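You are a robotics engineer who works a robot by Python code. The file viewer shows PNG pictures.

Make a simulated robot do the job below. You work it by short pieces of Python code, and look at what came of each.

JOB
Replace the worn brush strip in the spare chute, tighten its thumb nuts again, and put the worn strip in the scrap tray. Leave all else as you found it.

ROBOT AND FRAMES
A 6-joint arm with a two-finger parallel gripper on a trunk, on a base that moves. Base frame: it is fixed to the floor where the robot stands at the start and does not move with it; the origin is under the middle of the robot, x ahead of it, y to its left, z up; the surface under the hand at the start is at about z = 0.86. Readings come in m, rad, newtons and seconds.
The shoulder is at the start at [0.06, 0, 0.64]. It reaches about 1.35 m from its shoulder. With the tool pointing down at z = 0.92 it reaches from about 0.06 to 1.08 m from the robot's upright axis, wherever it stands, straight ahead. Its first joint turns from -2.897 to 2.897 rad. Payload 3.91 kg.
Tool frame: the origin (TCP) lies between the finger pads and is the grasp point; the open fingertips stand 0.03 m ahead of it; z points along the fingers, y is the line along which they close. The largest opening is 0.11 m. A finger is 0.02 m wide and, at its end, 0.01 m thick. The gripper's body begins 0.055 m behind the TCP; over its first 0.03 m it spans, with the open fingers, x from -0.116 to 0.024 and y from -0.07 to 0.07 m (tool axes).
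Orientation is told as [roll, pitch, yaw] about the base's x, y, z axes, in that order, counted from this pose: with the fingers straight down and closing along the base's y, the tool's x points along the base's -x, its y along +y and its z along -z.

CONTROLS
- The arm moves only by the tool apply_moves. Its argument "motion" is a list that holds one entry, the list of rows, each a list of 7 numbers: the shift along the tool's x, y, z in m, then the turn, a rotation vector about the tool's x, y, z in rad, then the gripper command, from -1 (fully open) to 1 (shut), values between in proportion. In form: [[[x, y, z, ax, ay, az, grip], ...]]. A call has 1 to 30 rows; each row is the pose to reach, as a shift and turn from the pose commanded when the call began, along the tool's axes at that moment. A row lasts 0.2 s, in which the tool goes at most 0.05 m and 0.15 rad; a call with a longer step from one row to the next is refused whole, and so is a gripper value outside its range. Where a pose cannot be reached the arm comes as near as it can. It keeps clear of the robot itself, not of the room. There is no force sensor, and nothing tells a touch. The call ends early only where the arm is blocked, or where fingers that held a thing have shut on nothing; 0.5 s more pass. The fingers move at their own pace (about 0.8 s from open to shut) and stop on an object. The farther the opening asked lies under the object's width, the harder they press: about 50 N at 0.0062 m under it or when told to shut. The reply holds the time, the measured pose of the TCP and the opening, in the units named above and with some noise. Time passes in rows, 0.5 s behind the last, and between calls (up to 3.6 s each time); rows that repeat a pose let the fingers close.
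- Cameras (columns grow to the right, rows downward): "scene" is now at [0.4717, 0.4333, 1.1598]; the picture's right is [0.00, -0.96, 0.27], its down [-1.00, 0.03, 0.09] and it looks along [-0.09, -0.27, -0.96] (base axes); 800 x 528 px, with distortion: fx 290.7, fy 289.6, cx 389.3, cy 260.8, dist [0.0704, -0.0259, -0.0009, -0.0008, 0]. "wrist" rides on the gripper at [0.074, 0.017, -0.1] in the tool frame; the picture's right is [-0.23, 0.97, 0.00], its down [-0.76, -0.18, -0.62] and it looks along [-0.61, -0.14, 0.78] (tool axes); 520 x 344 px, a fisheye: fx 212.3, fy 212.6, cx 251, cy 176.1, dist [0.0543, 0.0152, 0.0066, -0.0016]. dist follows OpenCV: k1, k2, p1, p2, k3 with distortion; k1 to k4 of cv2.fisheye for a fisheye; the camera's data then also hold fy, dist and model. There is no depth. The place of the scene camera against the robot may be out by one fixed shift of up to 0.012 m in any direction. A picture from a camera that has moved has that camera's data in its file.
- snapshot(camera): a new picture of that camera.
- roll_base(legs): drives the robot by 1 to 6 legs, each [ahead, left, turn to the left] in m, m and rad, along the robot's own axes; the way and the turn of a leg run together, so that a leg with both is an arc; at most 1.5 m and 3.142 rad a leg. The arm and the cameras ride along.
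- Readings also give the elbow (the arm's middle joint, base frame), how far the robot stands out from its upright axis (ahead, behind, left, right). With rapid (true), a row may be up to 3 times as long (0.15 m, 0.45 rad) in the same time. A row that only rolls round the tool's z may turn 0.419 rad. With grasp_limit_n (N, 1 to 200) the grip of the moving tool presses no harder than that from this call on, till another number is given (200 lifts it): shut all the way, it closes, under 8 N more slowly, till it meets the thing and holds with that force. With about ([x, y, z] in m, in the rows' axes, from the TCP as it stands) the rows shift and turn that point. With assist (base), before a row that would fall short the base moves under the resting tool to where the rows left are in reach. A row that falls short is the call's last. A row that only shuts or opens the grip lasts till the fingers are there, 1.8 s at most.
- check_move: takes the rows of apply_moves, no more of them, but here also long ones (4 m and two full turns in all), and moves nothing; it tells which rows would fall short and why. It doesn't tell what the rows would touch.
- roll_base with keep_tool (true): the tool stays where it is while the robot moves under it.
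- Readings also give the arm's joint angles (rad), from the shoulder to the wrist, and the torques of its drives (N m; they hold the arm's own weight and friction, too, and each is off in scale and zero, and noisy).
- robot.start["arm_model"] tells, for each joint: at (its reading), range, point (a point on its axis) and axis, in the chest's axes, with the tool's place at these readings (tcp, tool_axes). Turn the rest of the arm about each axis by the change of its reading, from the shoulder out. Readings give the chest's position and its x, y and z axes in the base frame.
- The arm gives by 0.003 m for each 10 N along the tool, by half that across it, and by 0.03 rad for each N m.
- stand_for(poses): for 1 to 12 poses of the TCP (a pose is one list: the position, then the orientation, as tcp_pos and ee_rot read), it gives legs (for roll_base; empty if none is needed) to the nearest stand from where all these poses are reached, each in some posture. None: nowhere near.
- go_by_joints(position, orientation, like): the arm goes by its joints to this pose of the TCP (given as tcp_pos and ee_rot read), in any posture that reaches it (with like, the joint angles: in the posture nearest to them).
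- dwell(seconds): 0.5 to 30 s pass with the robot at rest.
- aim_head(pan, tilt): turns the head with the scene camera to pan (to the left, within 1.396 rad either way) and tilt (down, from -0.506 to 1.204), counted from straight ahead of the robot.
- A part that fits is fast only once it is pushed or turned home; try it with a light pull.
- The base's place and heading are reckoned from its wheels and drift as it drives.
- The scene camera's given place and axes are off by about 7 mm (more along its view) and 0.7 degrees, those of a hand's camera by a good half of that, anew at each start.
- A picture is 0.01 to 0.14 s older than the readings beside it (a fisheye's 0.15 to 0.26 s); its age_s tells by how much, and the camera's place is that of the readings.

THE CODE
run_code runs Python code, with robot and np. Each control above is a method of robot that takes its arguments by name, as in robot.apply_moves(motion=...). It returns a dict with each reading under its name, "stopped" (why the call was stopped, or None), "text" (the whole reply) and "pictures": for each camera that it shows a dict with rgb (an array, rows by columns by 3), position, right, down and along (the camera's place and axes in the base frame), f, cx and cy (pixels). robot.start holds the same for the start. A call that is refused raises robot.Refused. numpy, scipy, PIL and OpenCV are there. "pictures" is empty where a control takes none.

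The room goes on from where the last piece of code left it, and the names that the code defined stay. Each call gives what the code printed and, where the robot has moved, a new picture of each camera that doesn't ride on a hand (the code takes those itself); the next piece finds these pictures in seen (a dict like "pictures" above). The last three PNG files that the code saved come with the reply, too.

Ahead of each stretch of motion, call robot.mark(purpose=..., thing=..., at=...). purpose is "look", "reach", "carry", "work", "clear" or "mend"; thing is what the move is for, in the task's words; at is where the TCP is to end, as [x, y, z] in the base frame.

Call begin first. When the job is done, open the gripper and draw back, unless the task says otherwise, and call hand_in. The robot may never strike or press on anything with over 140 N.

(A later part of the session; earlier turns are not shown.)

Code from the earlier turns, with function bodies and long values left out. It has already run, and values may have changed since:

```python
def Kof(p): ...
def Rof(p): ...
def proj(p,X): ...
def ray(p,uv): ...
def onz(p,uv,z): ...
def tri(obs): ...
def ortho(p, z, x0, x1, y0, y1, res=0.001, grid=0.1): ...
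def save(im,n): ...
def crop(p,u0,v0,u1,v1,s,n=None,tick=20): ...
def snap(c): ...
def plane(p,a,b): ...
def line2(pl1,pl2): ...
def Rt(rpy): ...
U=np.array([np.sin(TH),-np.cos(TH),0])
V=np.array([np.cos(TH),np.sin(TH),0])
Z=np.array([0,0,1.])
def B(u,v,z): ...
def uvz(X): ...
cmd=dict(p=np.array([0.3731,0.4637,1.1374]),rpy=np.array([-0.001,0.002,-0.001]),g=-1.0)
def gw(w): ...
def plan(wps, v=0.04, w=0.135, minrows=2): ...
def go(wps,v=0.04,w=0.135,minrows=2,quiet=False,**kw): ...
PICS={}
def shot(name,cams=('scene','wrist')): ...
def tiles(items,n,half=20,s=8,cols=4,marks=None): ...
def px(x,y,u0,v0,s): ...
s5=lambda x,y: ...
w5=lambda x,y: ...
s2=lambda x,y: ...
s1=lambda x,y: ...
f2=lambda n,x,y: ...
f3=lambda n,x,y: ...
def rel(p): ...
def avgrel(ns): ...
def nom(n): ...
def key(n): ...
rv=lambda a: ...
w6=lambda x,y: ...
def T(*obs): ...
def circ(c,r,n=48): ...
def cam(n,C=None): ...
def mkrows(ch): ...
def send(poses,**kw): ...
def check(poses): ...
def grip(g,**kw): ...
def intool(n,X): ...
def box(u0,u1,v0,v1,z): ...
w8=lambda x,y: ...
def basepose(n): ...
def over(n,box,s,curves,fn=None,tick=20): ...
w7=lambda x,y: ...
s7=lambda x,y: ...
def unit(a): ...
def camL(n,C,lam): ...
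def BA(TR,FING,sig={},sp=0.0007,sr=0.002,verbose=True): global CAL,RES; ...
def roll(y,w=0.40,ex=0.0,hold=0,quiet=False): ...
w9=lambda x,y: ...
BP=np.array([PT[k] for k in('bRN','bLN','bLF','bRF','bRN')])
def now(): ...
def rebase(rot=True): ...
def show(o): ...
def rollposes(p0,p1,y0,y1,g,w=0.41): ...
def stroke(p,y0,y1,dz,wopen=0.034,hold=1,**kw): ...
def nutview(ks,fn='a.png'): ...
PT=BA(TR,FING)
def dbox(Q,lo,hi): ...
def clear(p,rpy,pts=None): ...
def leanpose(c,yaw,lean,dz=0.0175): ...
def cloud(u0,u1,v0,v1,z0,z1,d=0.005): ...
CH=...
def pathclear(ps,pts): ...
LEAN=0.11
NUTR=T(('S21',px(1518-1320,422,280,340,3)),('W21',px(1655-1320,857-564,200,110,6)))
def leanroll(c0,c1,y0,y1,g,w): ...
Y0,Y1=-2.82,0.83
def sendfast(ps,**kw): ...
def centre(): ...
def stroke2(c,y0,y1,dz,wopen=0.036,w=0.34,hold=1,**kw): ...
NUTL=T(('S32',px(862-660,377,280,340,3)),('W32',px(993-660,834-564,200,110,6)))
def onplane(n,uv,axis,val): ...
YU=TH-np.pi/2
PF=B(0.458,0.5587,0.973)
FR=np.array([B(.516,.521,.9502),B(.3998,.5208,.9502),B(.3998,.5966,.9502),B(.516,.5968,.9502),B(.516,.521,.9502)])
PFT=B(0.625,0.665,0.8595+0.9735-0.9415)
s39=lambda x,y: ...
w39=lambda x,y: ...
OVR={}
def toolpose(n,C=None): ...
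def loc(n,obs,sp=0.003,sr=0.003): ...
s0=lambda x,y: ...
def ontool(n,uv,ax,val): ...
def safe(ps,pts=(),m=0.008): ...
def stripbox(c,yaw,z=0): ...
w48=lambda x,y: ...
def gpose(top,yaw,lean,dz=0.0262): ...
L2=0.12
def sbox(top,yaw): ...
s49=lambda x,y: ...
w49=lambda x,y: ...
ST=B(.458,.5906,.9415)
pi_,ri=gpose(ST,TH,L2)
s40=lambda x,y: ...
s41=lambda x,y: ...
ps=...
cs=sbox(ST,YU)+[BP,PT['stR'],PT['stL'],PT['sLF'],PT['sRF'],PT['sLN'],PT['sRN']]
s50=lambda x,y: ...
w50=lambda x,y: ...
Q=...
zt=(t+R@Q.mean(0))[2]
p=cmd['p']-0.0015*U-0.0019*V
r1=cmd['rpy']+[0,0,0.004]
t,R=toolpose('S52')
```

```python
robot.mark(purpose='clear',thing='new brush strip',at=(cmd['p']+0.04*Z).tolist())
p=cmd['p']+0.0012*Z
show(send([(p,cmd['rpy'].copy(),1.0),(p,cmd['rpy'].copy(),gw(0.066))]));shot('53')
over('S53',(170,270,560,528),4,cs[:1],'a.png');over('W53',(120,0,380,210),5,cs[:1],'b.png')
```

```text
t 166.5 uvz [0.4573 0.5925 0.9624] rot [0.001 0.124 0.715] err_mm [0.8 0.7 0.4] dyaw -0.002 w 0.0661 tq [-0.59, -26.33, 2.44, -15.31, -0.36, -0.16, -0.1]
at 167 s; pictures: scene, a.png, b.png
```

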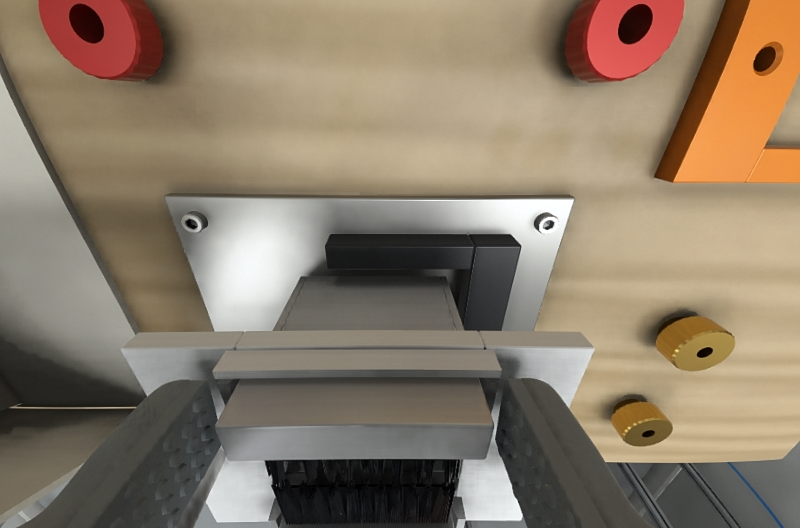

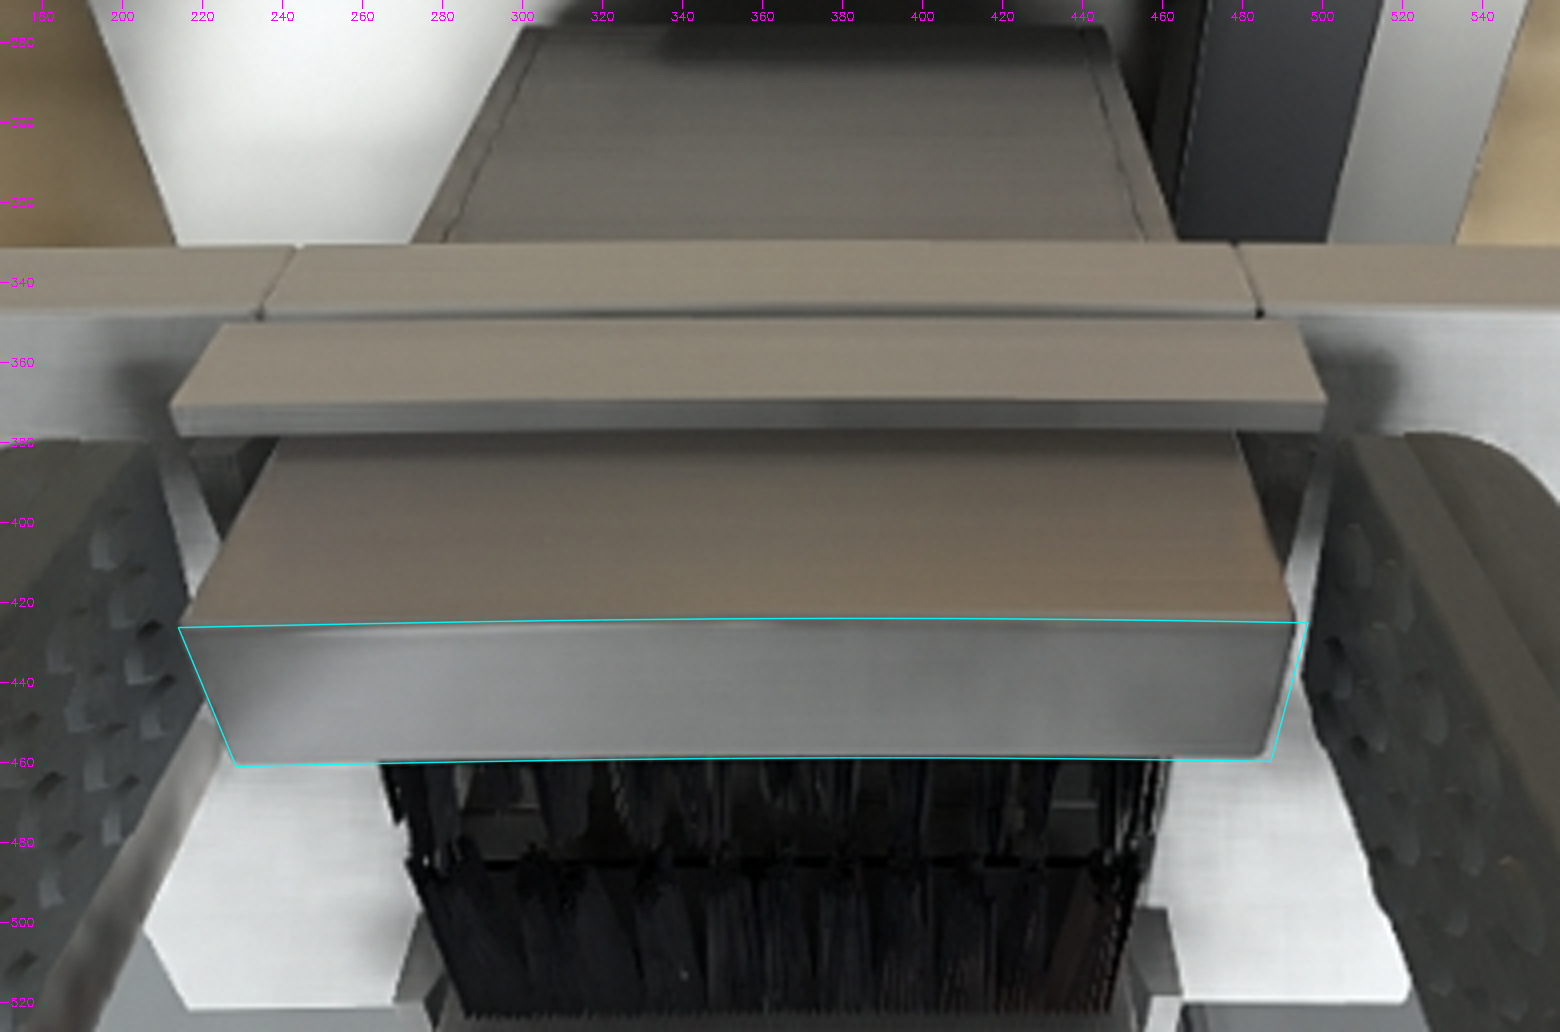

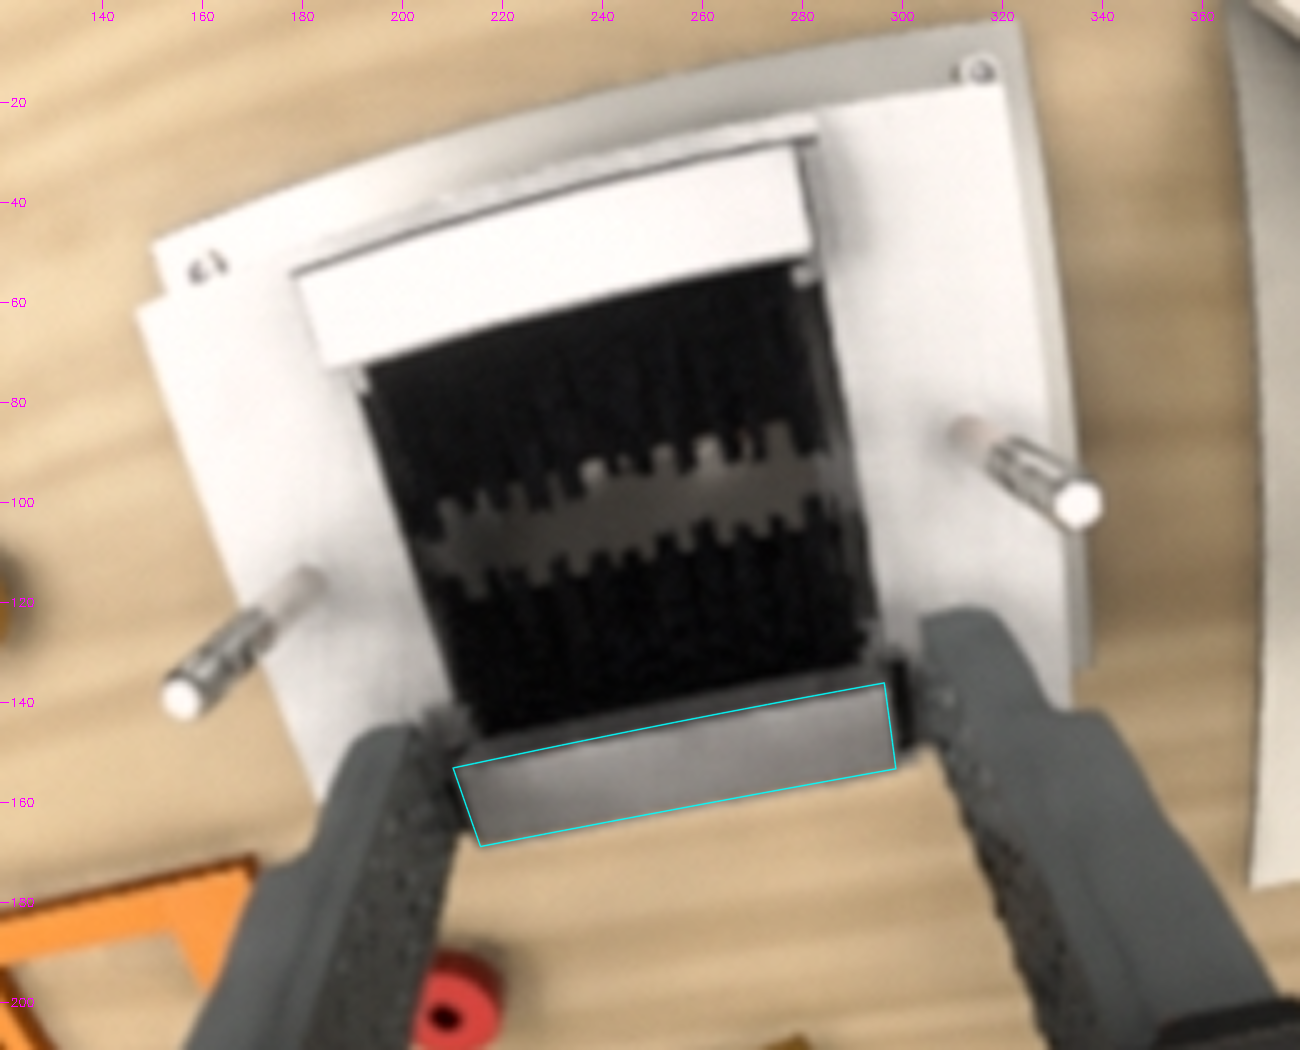

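```python
print(uvz(onplane('S51',[f2('',1260,356)[1]],Z,0.8682)),uvz(onplane('S51',[f2('',1333,661)[1],f2('',1242,815)[1]],Z,0.8759)))
rebase(rot=False)
robot.mark(purpose='reach',thing='clamp frame of the spare chute',at=PFT.tolist())
p=cmd['p'].copy()
ps=safe(plan([(p+0.02*Z,None,None),(B(0.475,0.605,1.01),[0,0.1,0.6],None),(B(0.58,0.655,1.0),[0,0.03,-0.35],gw(0.092)),(PFT+0.05*Z,YU,None),(PFT+0.02*Z,YU,None)]),[CH])
show(send(ps+[ps[-1]]));shot('54')
FT=FR+(0.167*U+0.1063*V-0.082*Z)
over('S54',(0,0,800,528),2,[FT],'a.png',50);over('W54',(0,0,520,260),2,[FT],'b.png')
```

```text
[[0.5669 0.6274 0.8682]] [[0.609  0.5517 0.8759]
 [0.6085 0.4907 0.8759]]
rebase [0.8 0.7 0.4] [ 0.0011  0.0038 -0.0018]
{'rail': 0.0549, 'body': 0.0547, 'head': 0.0691, 'cam': 0.104, 'wrist': 0.0591}
{'rail': 0.0568, 'body': 0.0839, 'head': 0.0361, 'cam': 0.0856, 'wrist': 0.1098}
t 170.8 uvz [0.6259 0.6649 0.9113] rot [ 0.    -0.002 -0.855] err_mm [ 0.9 -0.1 -0.2] dyaw 0.002 w 0.0905 tq [-1.77, -37.63, 1.56, -15.52, -0.47, -0.22, -0.06]
at 171 s; pictures: scene, a.png, b.png
```

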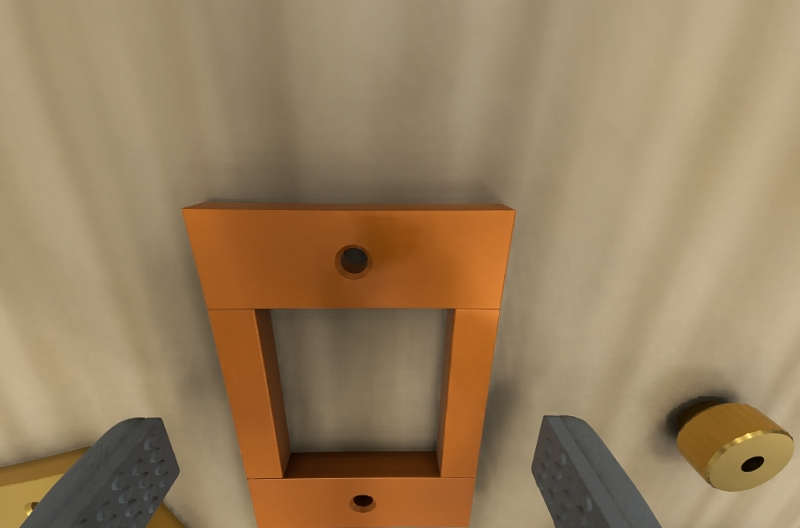

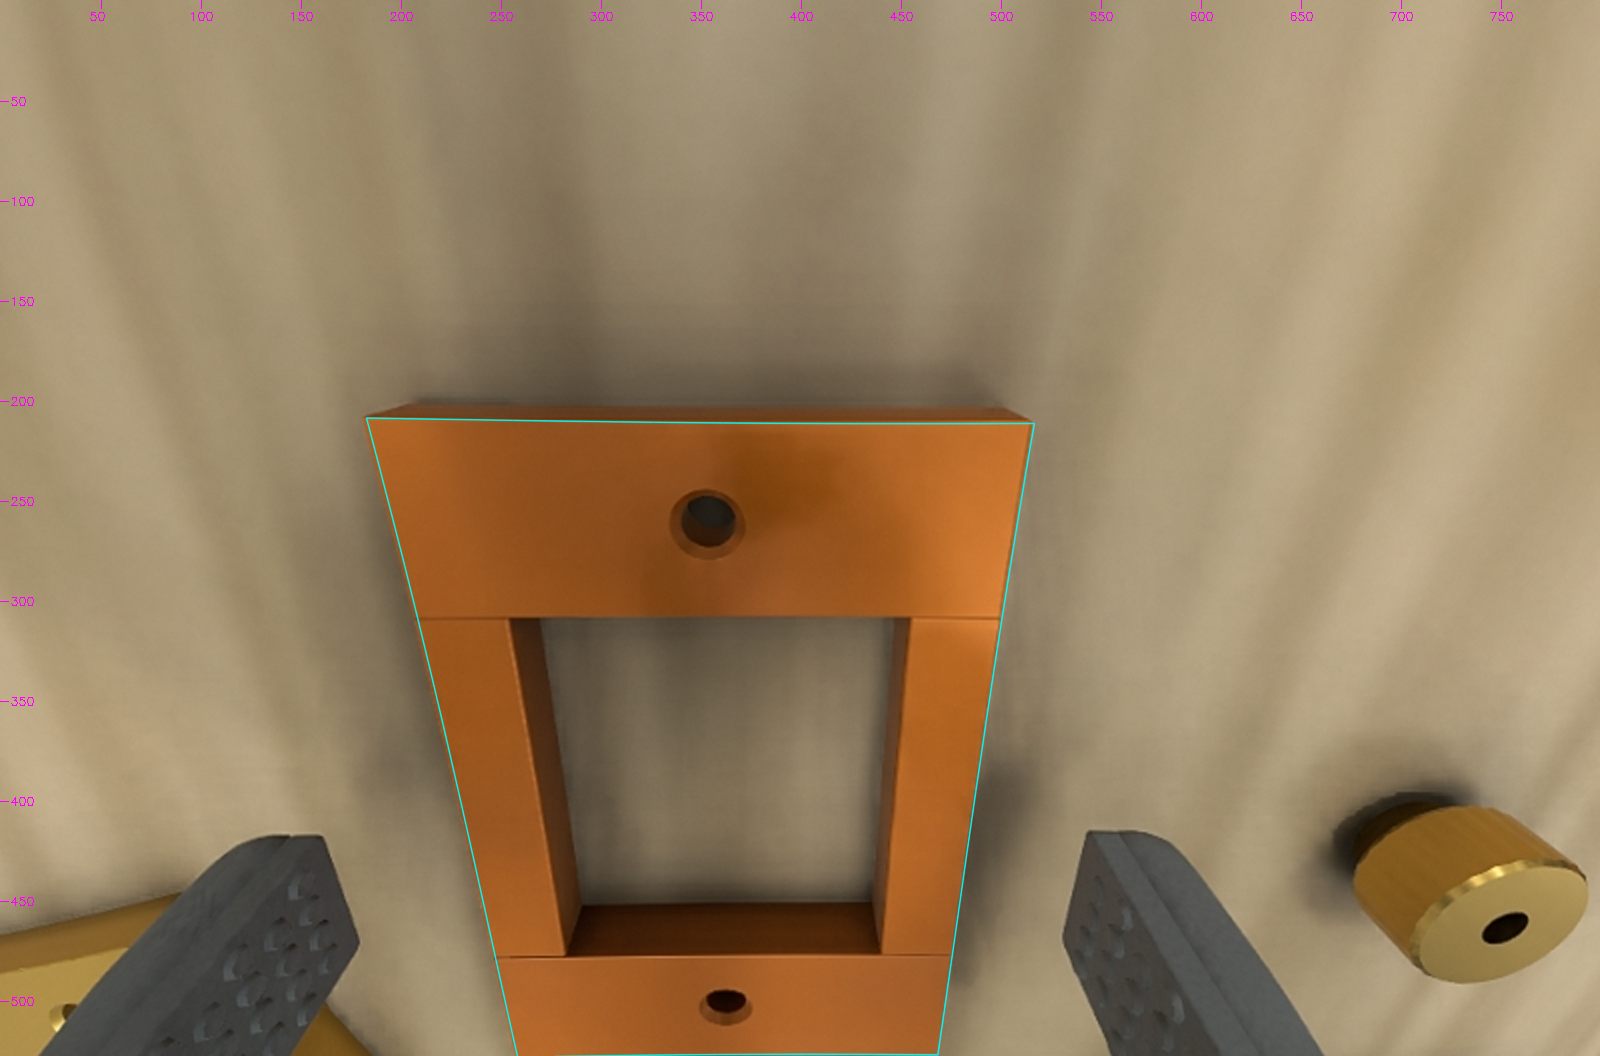

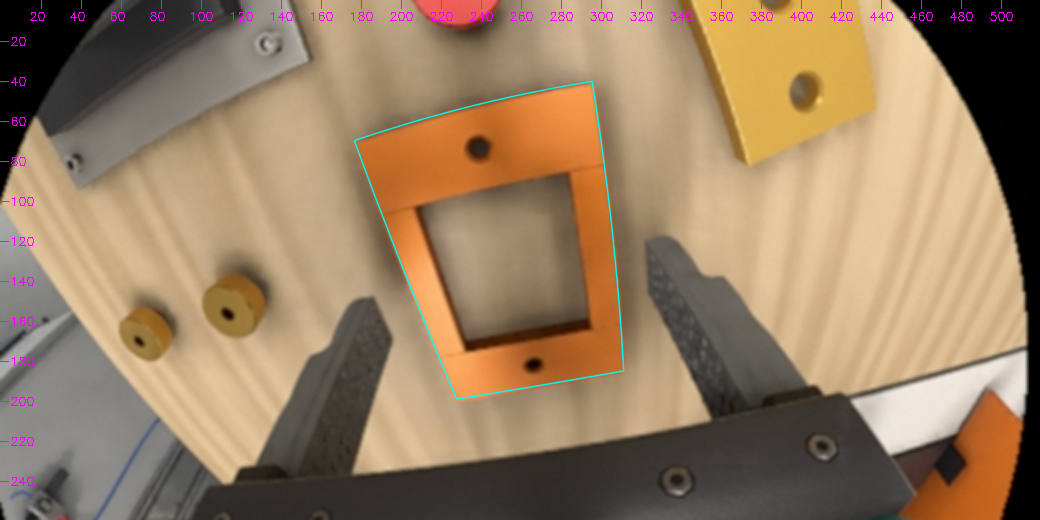

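```python
rebase(rot=False)
go([(PFT+0.0003*Z,YU,gw(0.086))],v=0.012)
grip(1.0,grasp_limit_n=35);shot('55')
robot.mark(purpose='carry',thing='clamp frame of the spare chute',at=PF.tolist())
ps=safe(plan([(PFT+0.03*Z,None,None),(B(0.615,0.66,0.99),None,None),(B(0.54,0.61,1.02),None,None),(PF+0.044*Z+0.005*U,None,None),(PF+0.031*Z,None,None)]),[CH])
show(send(ps+[ps[-1]]*2));shot('56')
cs=[BP,PT['stR'],PT['stL'],PT['sLF'],PT['sRF'],PT['sLN'],PT['sRN'],PT['redR'],sbox(ST,YU)[0]]
over('S56',(0,0,800,528),2,cs,'a.png',50);over('W56',(100,0,420,250),4,cs,'b.png')
```

```text
rebase [ 0.9 -0.1 -0.2] [ 0.0003 -0.002   0.0024]
t 172.0 uvz [0.6247 0.6655 0.892 ] rot [-0.    -0.001 -0.855] err_mm [-0.3  0.5  0.2] dyaw 0.002 w 0.0865 tq [-1.35, -38.11, 1.54, -15.48, -0.49, -0.41, -0.15]
t 172.8 uvz [0.6243 0.6658 0.8918] rot [-0.001 -0.001 -0.855] err_mm [-0.7  0.8 -0. ] dyaw 0.003 w 0.0753 tq [-0.77, -38.79, 1.77, -15.13, -0.34, -0.36, -0.17]
{'rail': 0.0961, 'body': 0.0851, 'head': 0.1501, 'cam': 0.0436, 'wrist': 0.0712}
{'rail': 0.084, 'body': 0.0796, 'head': 0.05, 'cam': 0.0785, 'wrist': 0.0985}
t 175.4 uvz [0.457  0.5594 1.0043] rot [-0.001 -0.    -0.856] err_mm [-1.   0.7  0.3] dyaw 0.002 w 0.0753 tq [-1.32, -23.43, 1.75, -15.7, -0.33, -0.44, -0.05]
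at 175 s; pictures: scene, a.png, b.png
```

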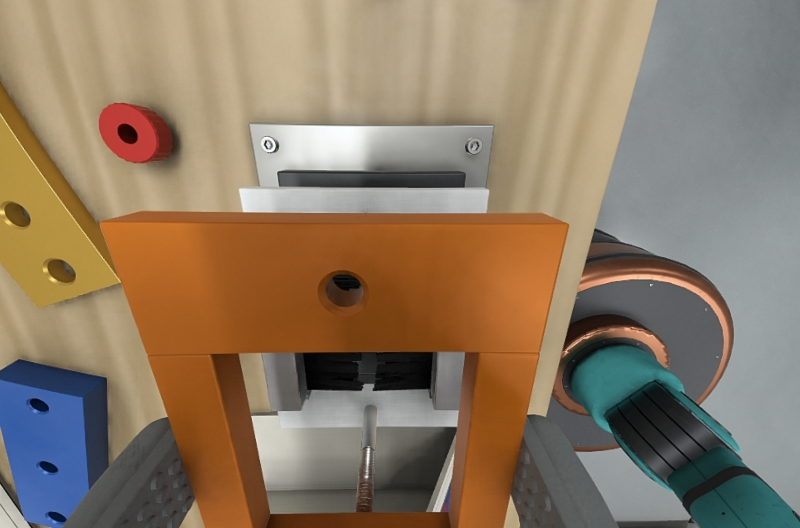

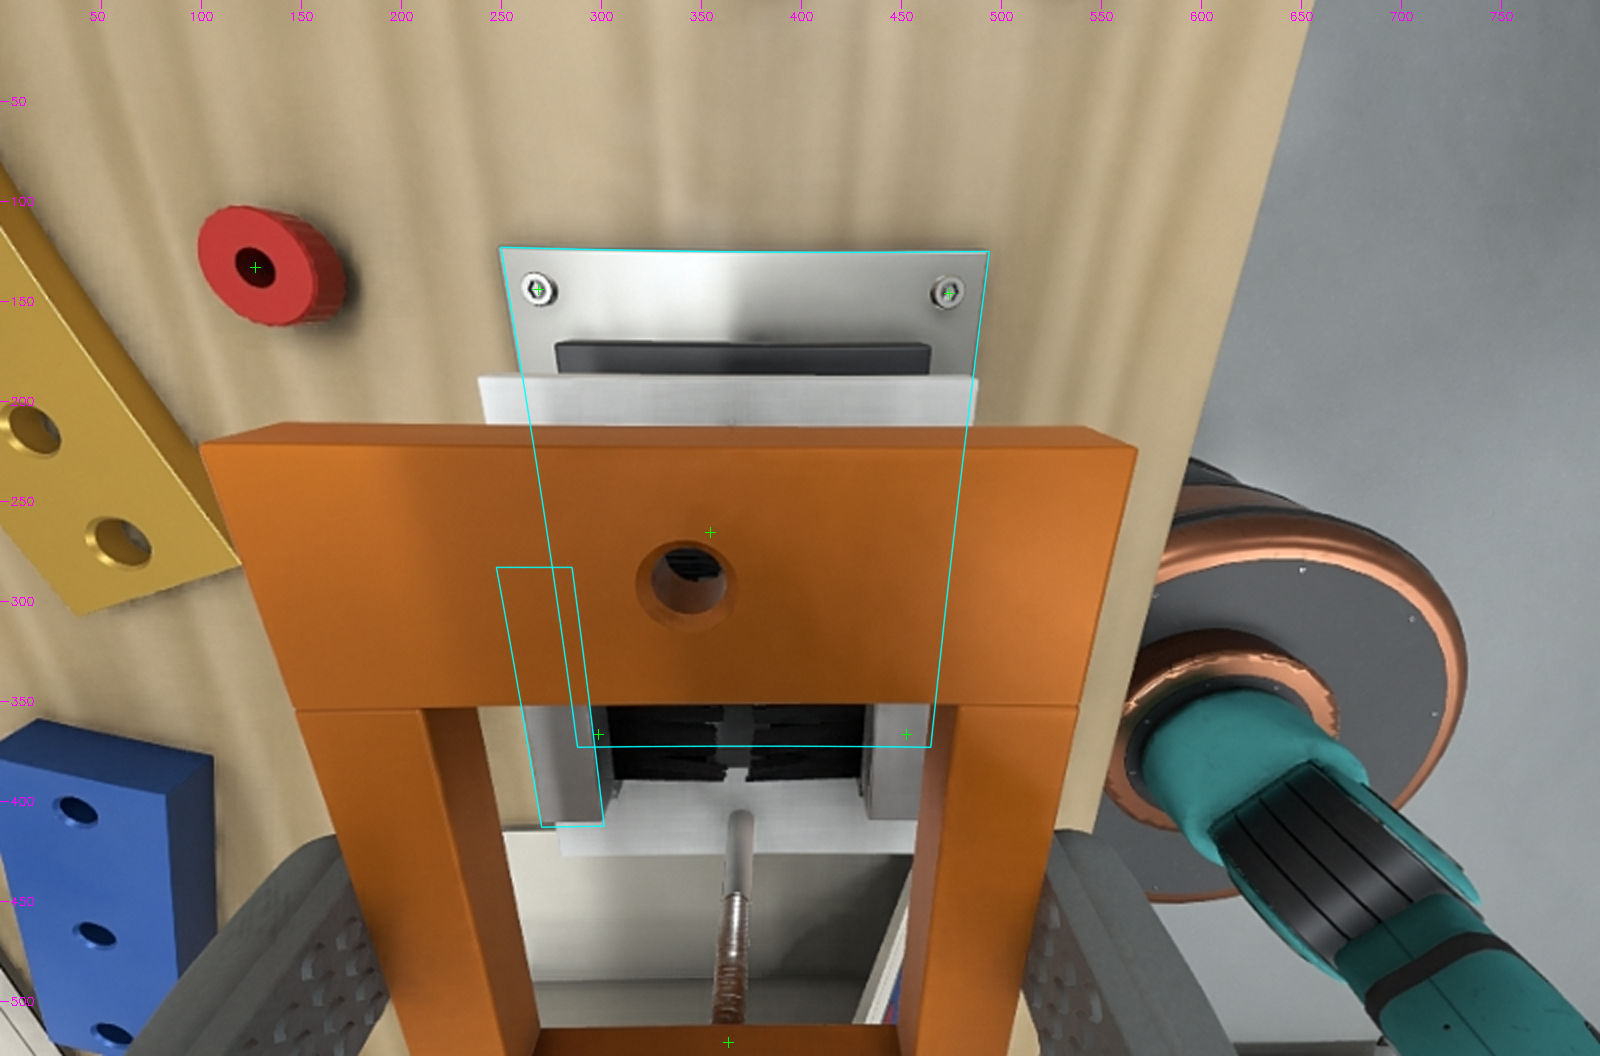

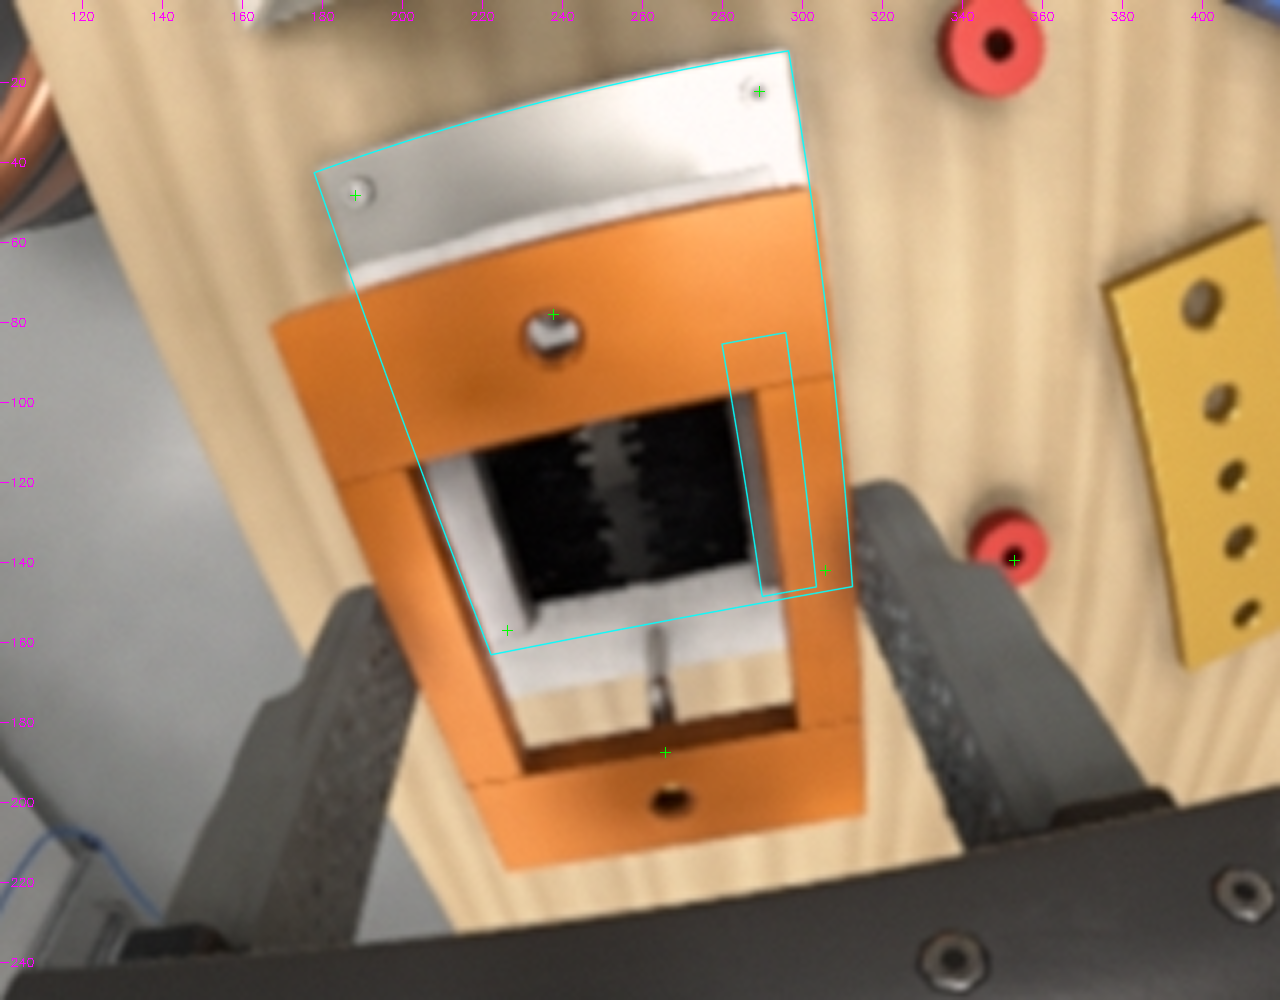

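```python
w56=lambda x,y:('W56',px(x,y,100,0,4))
loc('S56',dict(sRF=f2('',536,289),sRN=f2('',949,292),redR=f2('',255,267),bRF=f2('',498,247),bRN=f2('',989,251)),sp=0.0005,sr=0.001)
OVR['W56']=OVR['S56']
hR=T(f2('S56',686.5,586),w56(671,801));a=T(f2('S56',200,446),w56(866,814));b=T(f2('S56',1138,450),w56(507,873))
zt=(hR[2]+a[2]+b[2])/3
hL=onplane('W56',[w56(552,338)[1]],Z,zt)[0];print(uvz(hL))
# same reading on the picture where the frame was still on the studs
print('ref',uvz(onplane('S34',[f2('',681,593)[1]],Z,0.9502)),uvz(onplane('W34',[f3('',714,251)[1]],Z,0.9502)))
d=(PT['stR']+PT['stL'])/2-(hR+hL)/2;d[2]=0;print('corr',uvz(d))
```

```text
loc S56 [-0.1 -0.2 -0.3] [ 0.0004 -0.0001 -0.0003] rms 0.37
uvz [0.503  0.5591 0.981 ] res [[1.0, 0.1], [0.2, 0.0]]
uvz [0.5157 0.5969 0.9812] res [[-1.7, -0.3], [-0.2, -0.1]]
uvz [0.5159 0.5217 0.9815] res [[1.9, 0.0], [0.3, -0.2]]
[0.413  0.5591 0.9812]
ref [[0.5031 0.559  0.9502]] [[0.4135 0.5585 0.9502]]
corr [-0.0002 -0.0004  0.    ]
at 175 s; pictures: none, as the robot has not moved
```

```python
p=cmd['p']-0.0004*V;z0=now()[0][2]
go([(p-0.011*Z,None,None)],v=0.006)
assert z0-now()[0][2]>0.0098
go([(p-0.0318*Z,None,None)],v=0.009);shot('57')
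cs=[FR,PT['stR'],PT['stL']]
over('S57',(0,100,800,528),2,cs,'a.png',50);over('W57',(100,0,420,250),3,cs,'b.png')
```

```text
t 176.8 uvz [0.4568 0.5589 0.9934] rot [-0.001 -0.    -0.855] err_mm [-1.2  0.6  0.4] dyaw 0.002 w 0.0753 tq [-1.91, -23.74, 1.99, -15.67, -0.38, -0.39, -0.12]
t 178.0 uvz [0.4568 0.5591 0.9737] rot [-0.001 -0.001 -0.855] err_mm [-1.2  0.8  1.5] dyaw 0.002 w 0.0753 tq [-0.49, -23.1, 1.56, -14.11, -0.28, -0.13, -0.11]
at 178 s; pictures: scene, a.png, b.png
```

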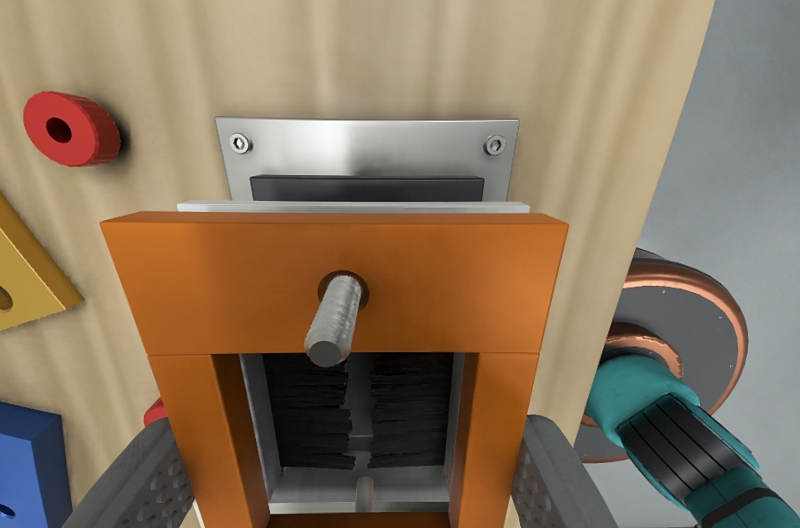

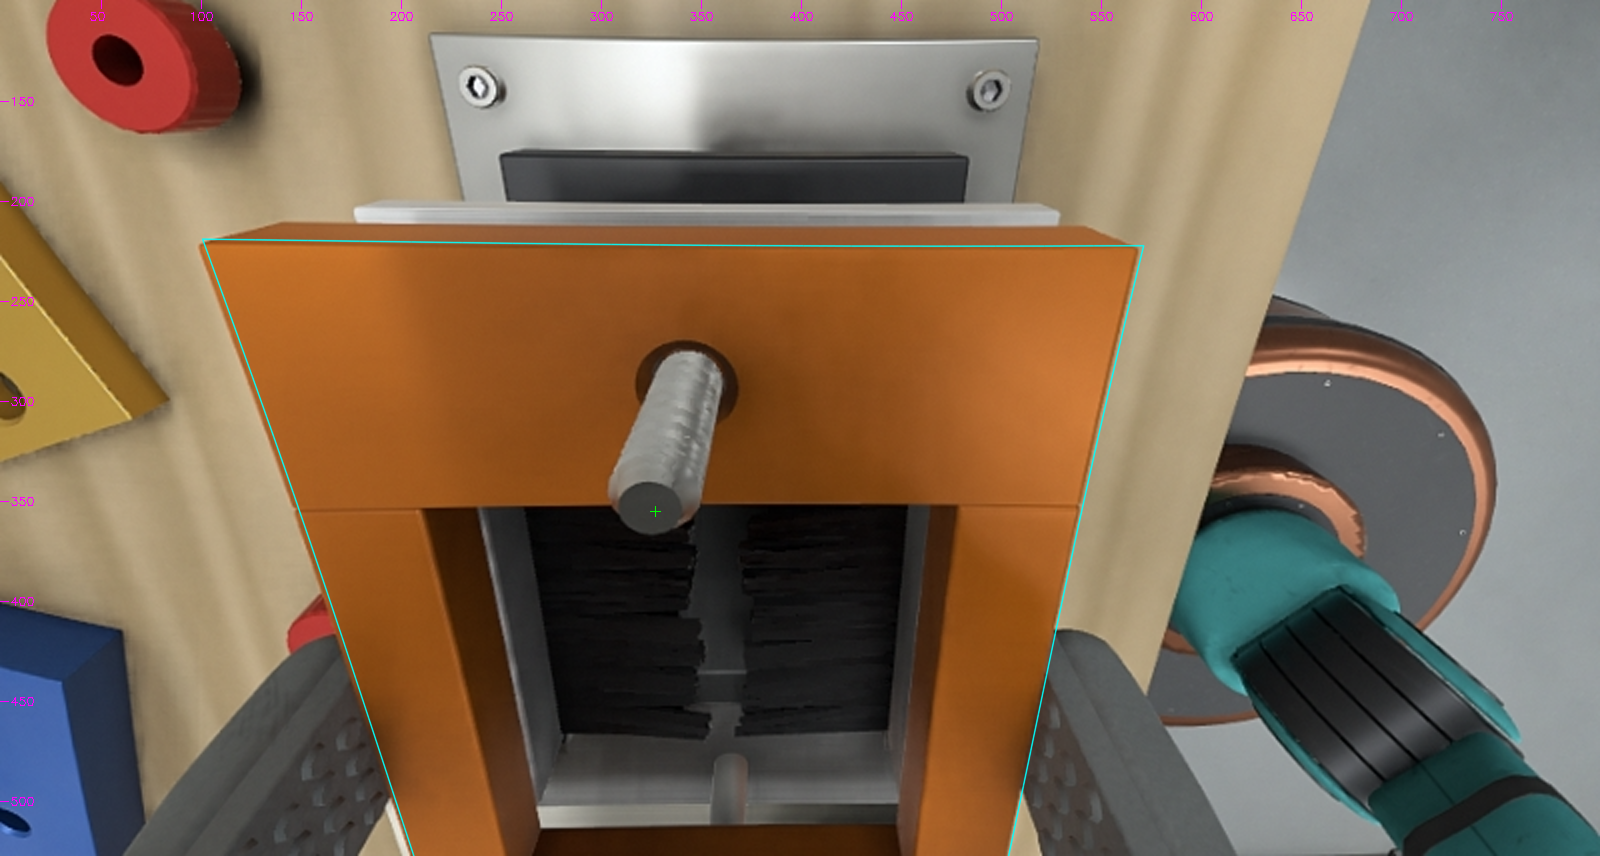

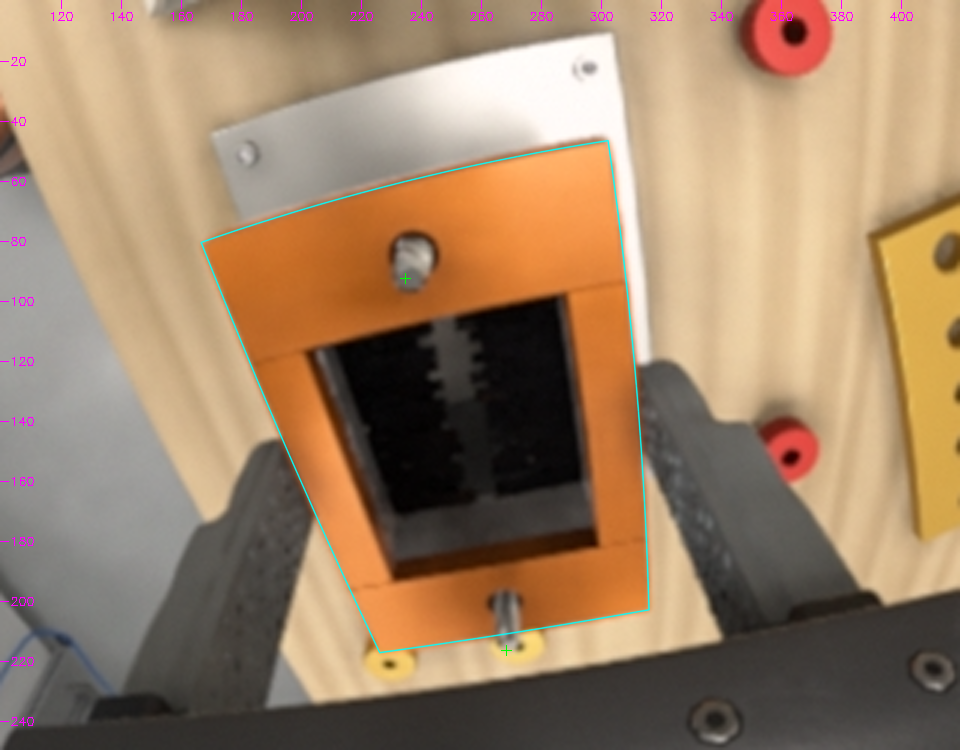

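```python
robot.mark(purpose='clear',thing='clamp frame of the spare chute',at=(cmd['p']+0.04*Z).tolist())
grip(gw(0.088));shot('58');rebase(rot=False)
pg,rg=leanpose(NUTL,0.3,LEAN)
robot.mark(purpose='reach',thing='left thumb nut',at=pg.tolist())
p=cmd['p'].copy()
ps=safe(plan([(p+0.022*Z,None,None),(B(0.475,0.55,1.013),-0.8,None),(B(0.585,0.498,1.0),[0,0.08,0.0],gw(0.05)),(pg+0.05*Z,rg,gw(0.042)),(pg+0.02*Z,rg,None)]),[CH])
show(send(ps+[ps[-1]]*2));shot('59')
cs=[circ(NUTL,.0122),circ(NUTL,.0034),circ(NUTR,.0122),circ(NUTR,.0034),BP]
over('S59',(0,0,800,528),2,cs,'a.png',50);over('W59',(150,40,420,250),4,cs,'b.png')
```

```text
t 178.6 uvz [0.4574 0.5588 0.9723] rot [-0.002 -0.    -0.855] err_mm [-0.6  0.5  0.1] dyaw 0.002 w 0.0884 tq [-0.53, -23.54, 1.75, -15.2, -0.44, -0.34, -0.19]
rebase [-0.6  0.5  0.1] [-0.0016 -0.0003  0.0023]
{'rail': 0.0956, 'body': 0.0845, 'head': 0.1496, 'cam': 0.0337, 'wrist': 0.0637}
{'rail': 0.0363, 'body': 0.0522, 'head': 0.0243, 'cam': 0.0894, 'wrist': 0.105}
t 181.8 uvz [0.6108 0.4918 0.9137] rot [0.003 0.113 0.303] err_mm [0.2 0.  0.6] dyaw 0.003 w 0.0413 tq [-0.69, -29.92, 1.6, -15.18, -0.29, -0.26, -0.05]
at 182 s; pictures: scene, a.png, b.png
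```

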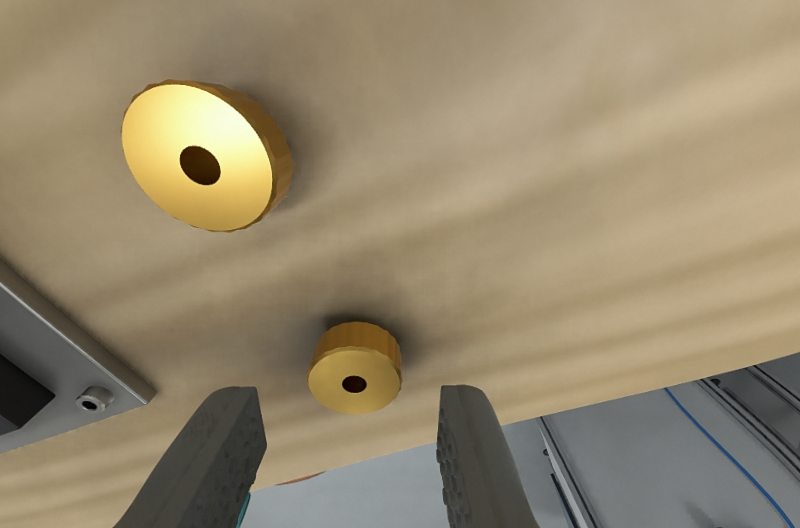

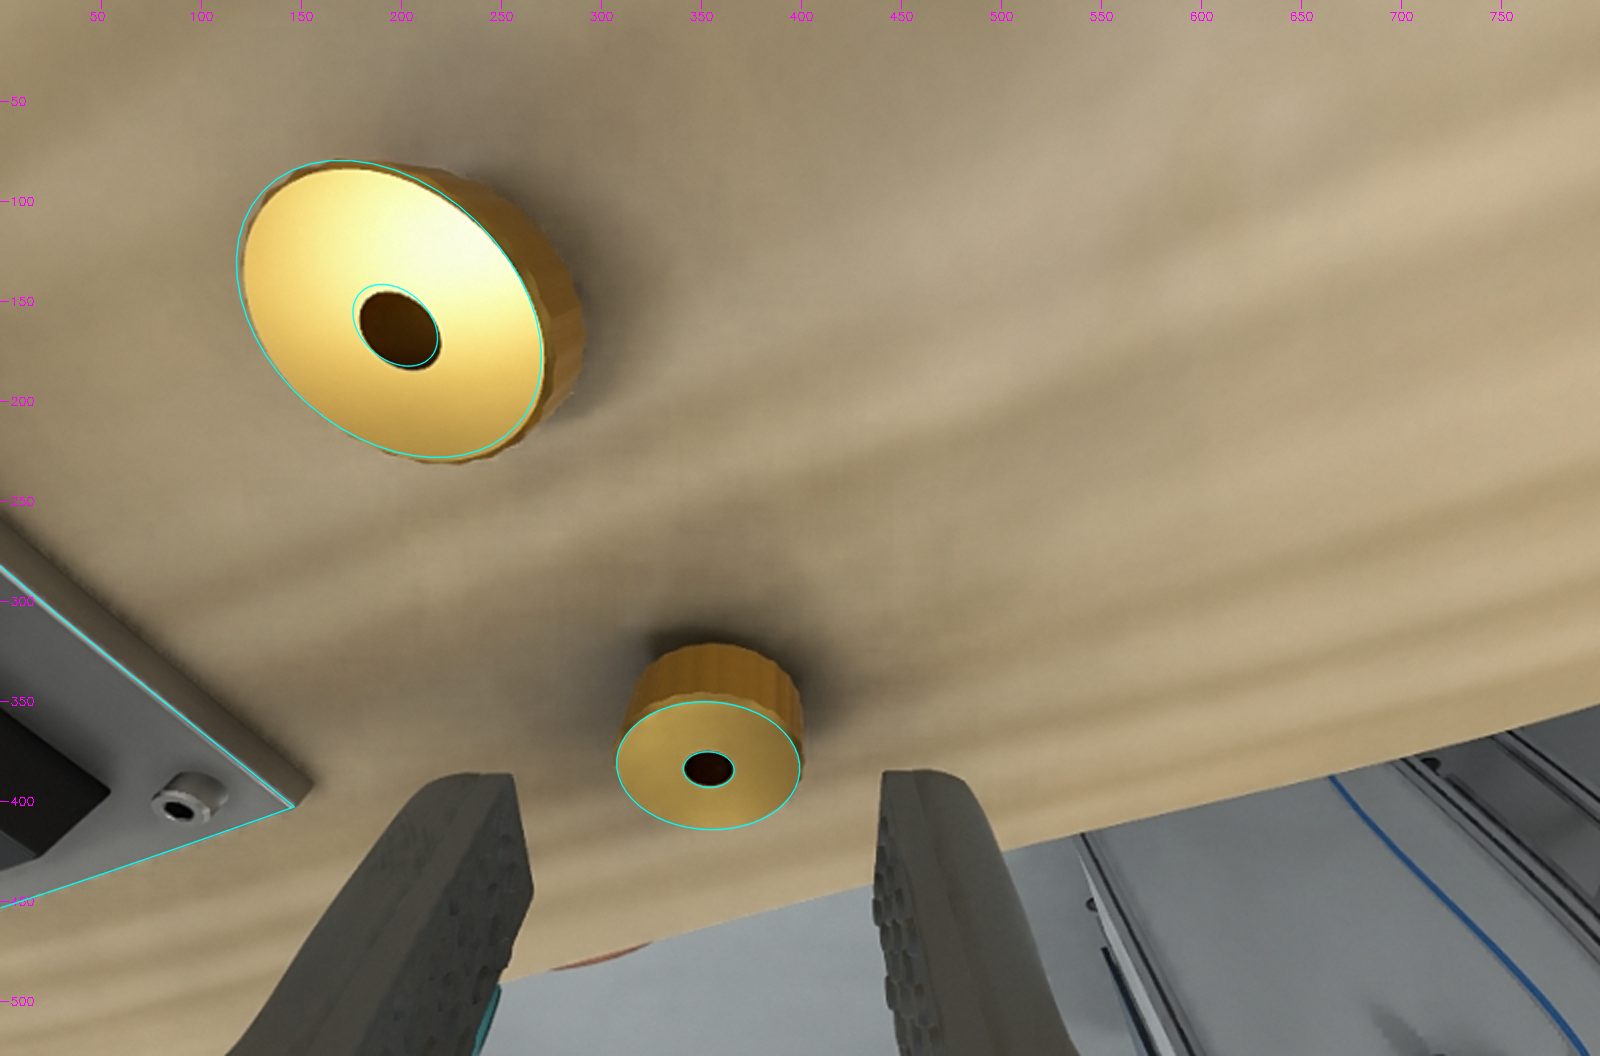

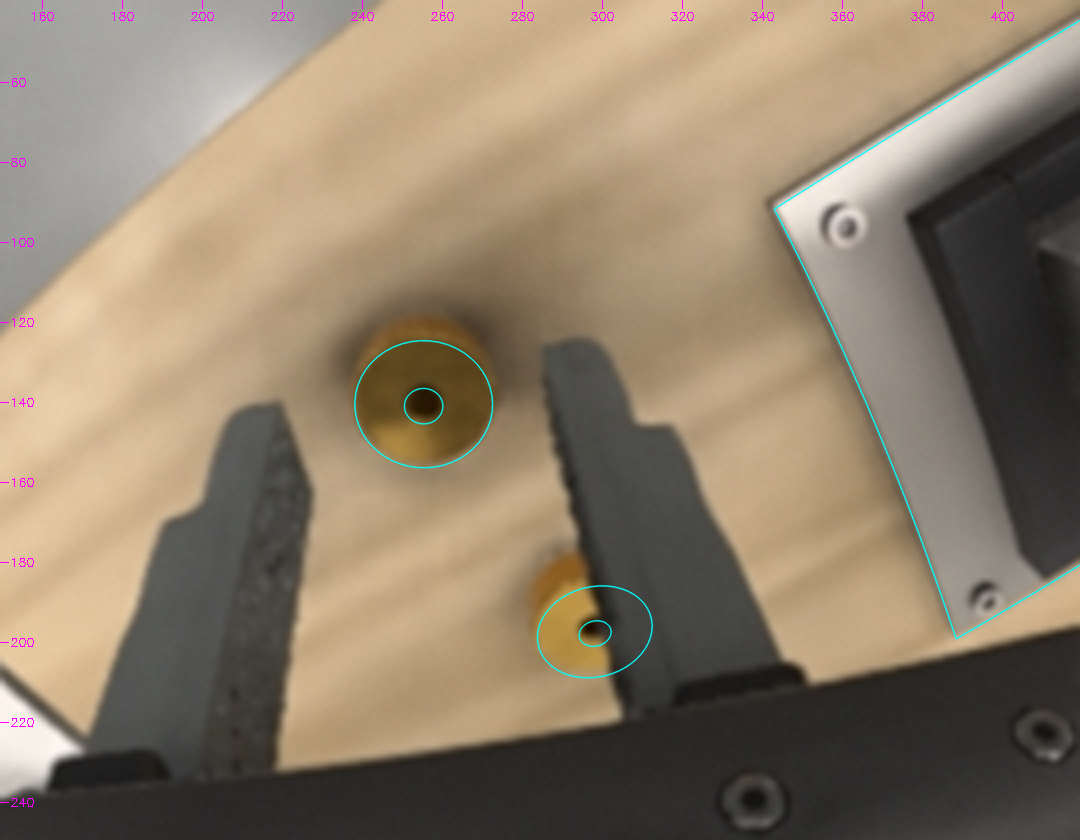

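```python
rebase(rot=False)
go([(pg,rg,gw(0.034))],v=0.012)
grip(1.0,grasp_limit_n=50);shot('60')
ph,rh=leanpose(PT['stL']+0.0205*Z,Y1,LEAN)
robot.mark(purpose='carry',thing='left thumb nut',at=(ph-0.017*Z).tolist())
ps=safe(plan([(pg+0.03*Z,None,None),(B(0.595,0.497,0.995),None,None),(B(0.51,0.53,1.024),[0,LEAN,0.6],None),(ph+0.012*Z+0.005*U,rh,None),(ph,rh,None)]),[CH])
show(send(ps+[ps[-1]]*2));shot('61')
cs=[FR,BP,PT['stR'],PT['stL'],PT['sLF'],PT['sRF']]
over('S61',(0,0,800,528),2,cs,'a.png',50);nutview(['60','61'],'b.png')
```

```text
rebase [0.2 0.  0.6] [0.0028 0.0025 0.0028]
t 183.0 uvz [0.61   0.4921 0.8934] rot [-0.004  0.115  0.302] err_mm [-0.5  0.4  0.3] dyaw 0.002 w 0.0343 tq [-0.76, -29.7, 1.52, -15.19, -0.29, -0.27, -0.11]
t 183.5 uvz [0.6098 0.492  0.893 ] rot [-0.004  0.115  0.302] err_mm [-0.8  0.2 -0.1] dyaw 0.002 w 0.0248 tq [-1.29, -30.49, 2.16, -15.41, -0.34, -0.23, -0.15]
{'rail': 0.0195, 'body': 0.0209, 'head': 0.0141, 'cam': 0.1143, 'wrist': 0.0277}
{'rail': 0.0314, 'body': 0.0462, 'head': 0.0517, 'cam': 0.0853, 'wrist': 0.0931}
t 186.0 uvz [0.4107 0.5614 1.0053] rot [0.003 0.111 0.834] err_mm [-1.8  0.2 -0.1] dyaw 0.004 w 0.0248 tq [-1.09, -23.12, 1.41, -15.33, -0.28, -0.21, -0.06]
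at 186 s; pictures: scene, a.png, b.png
```

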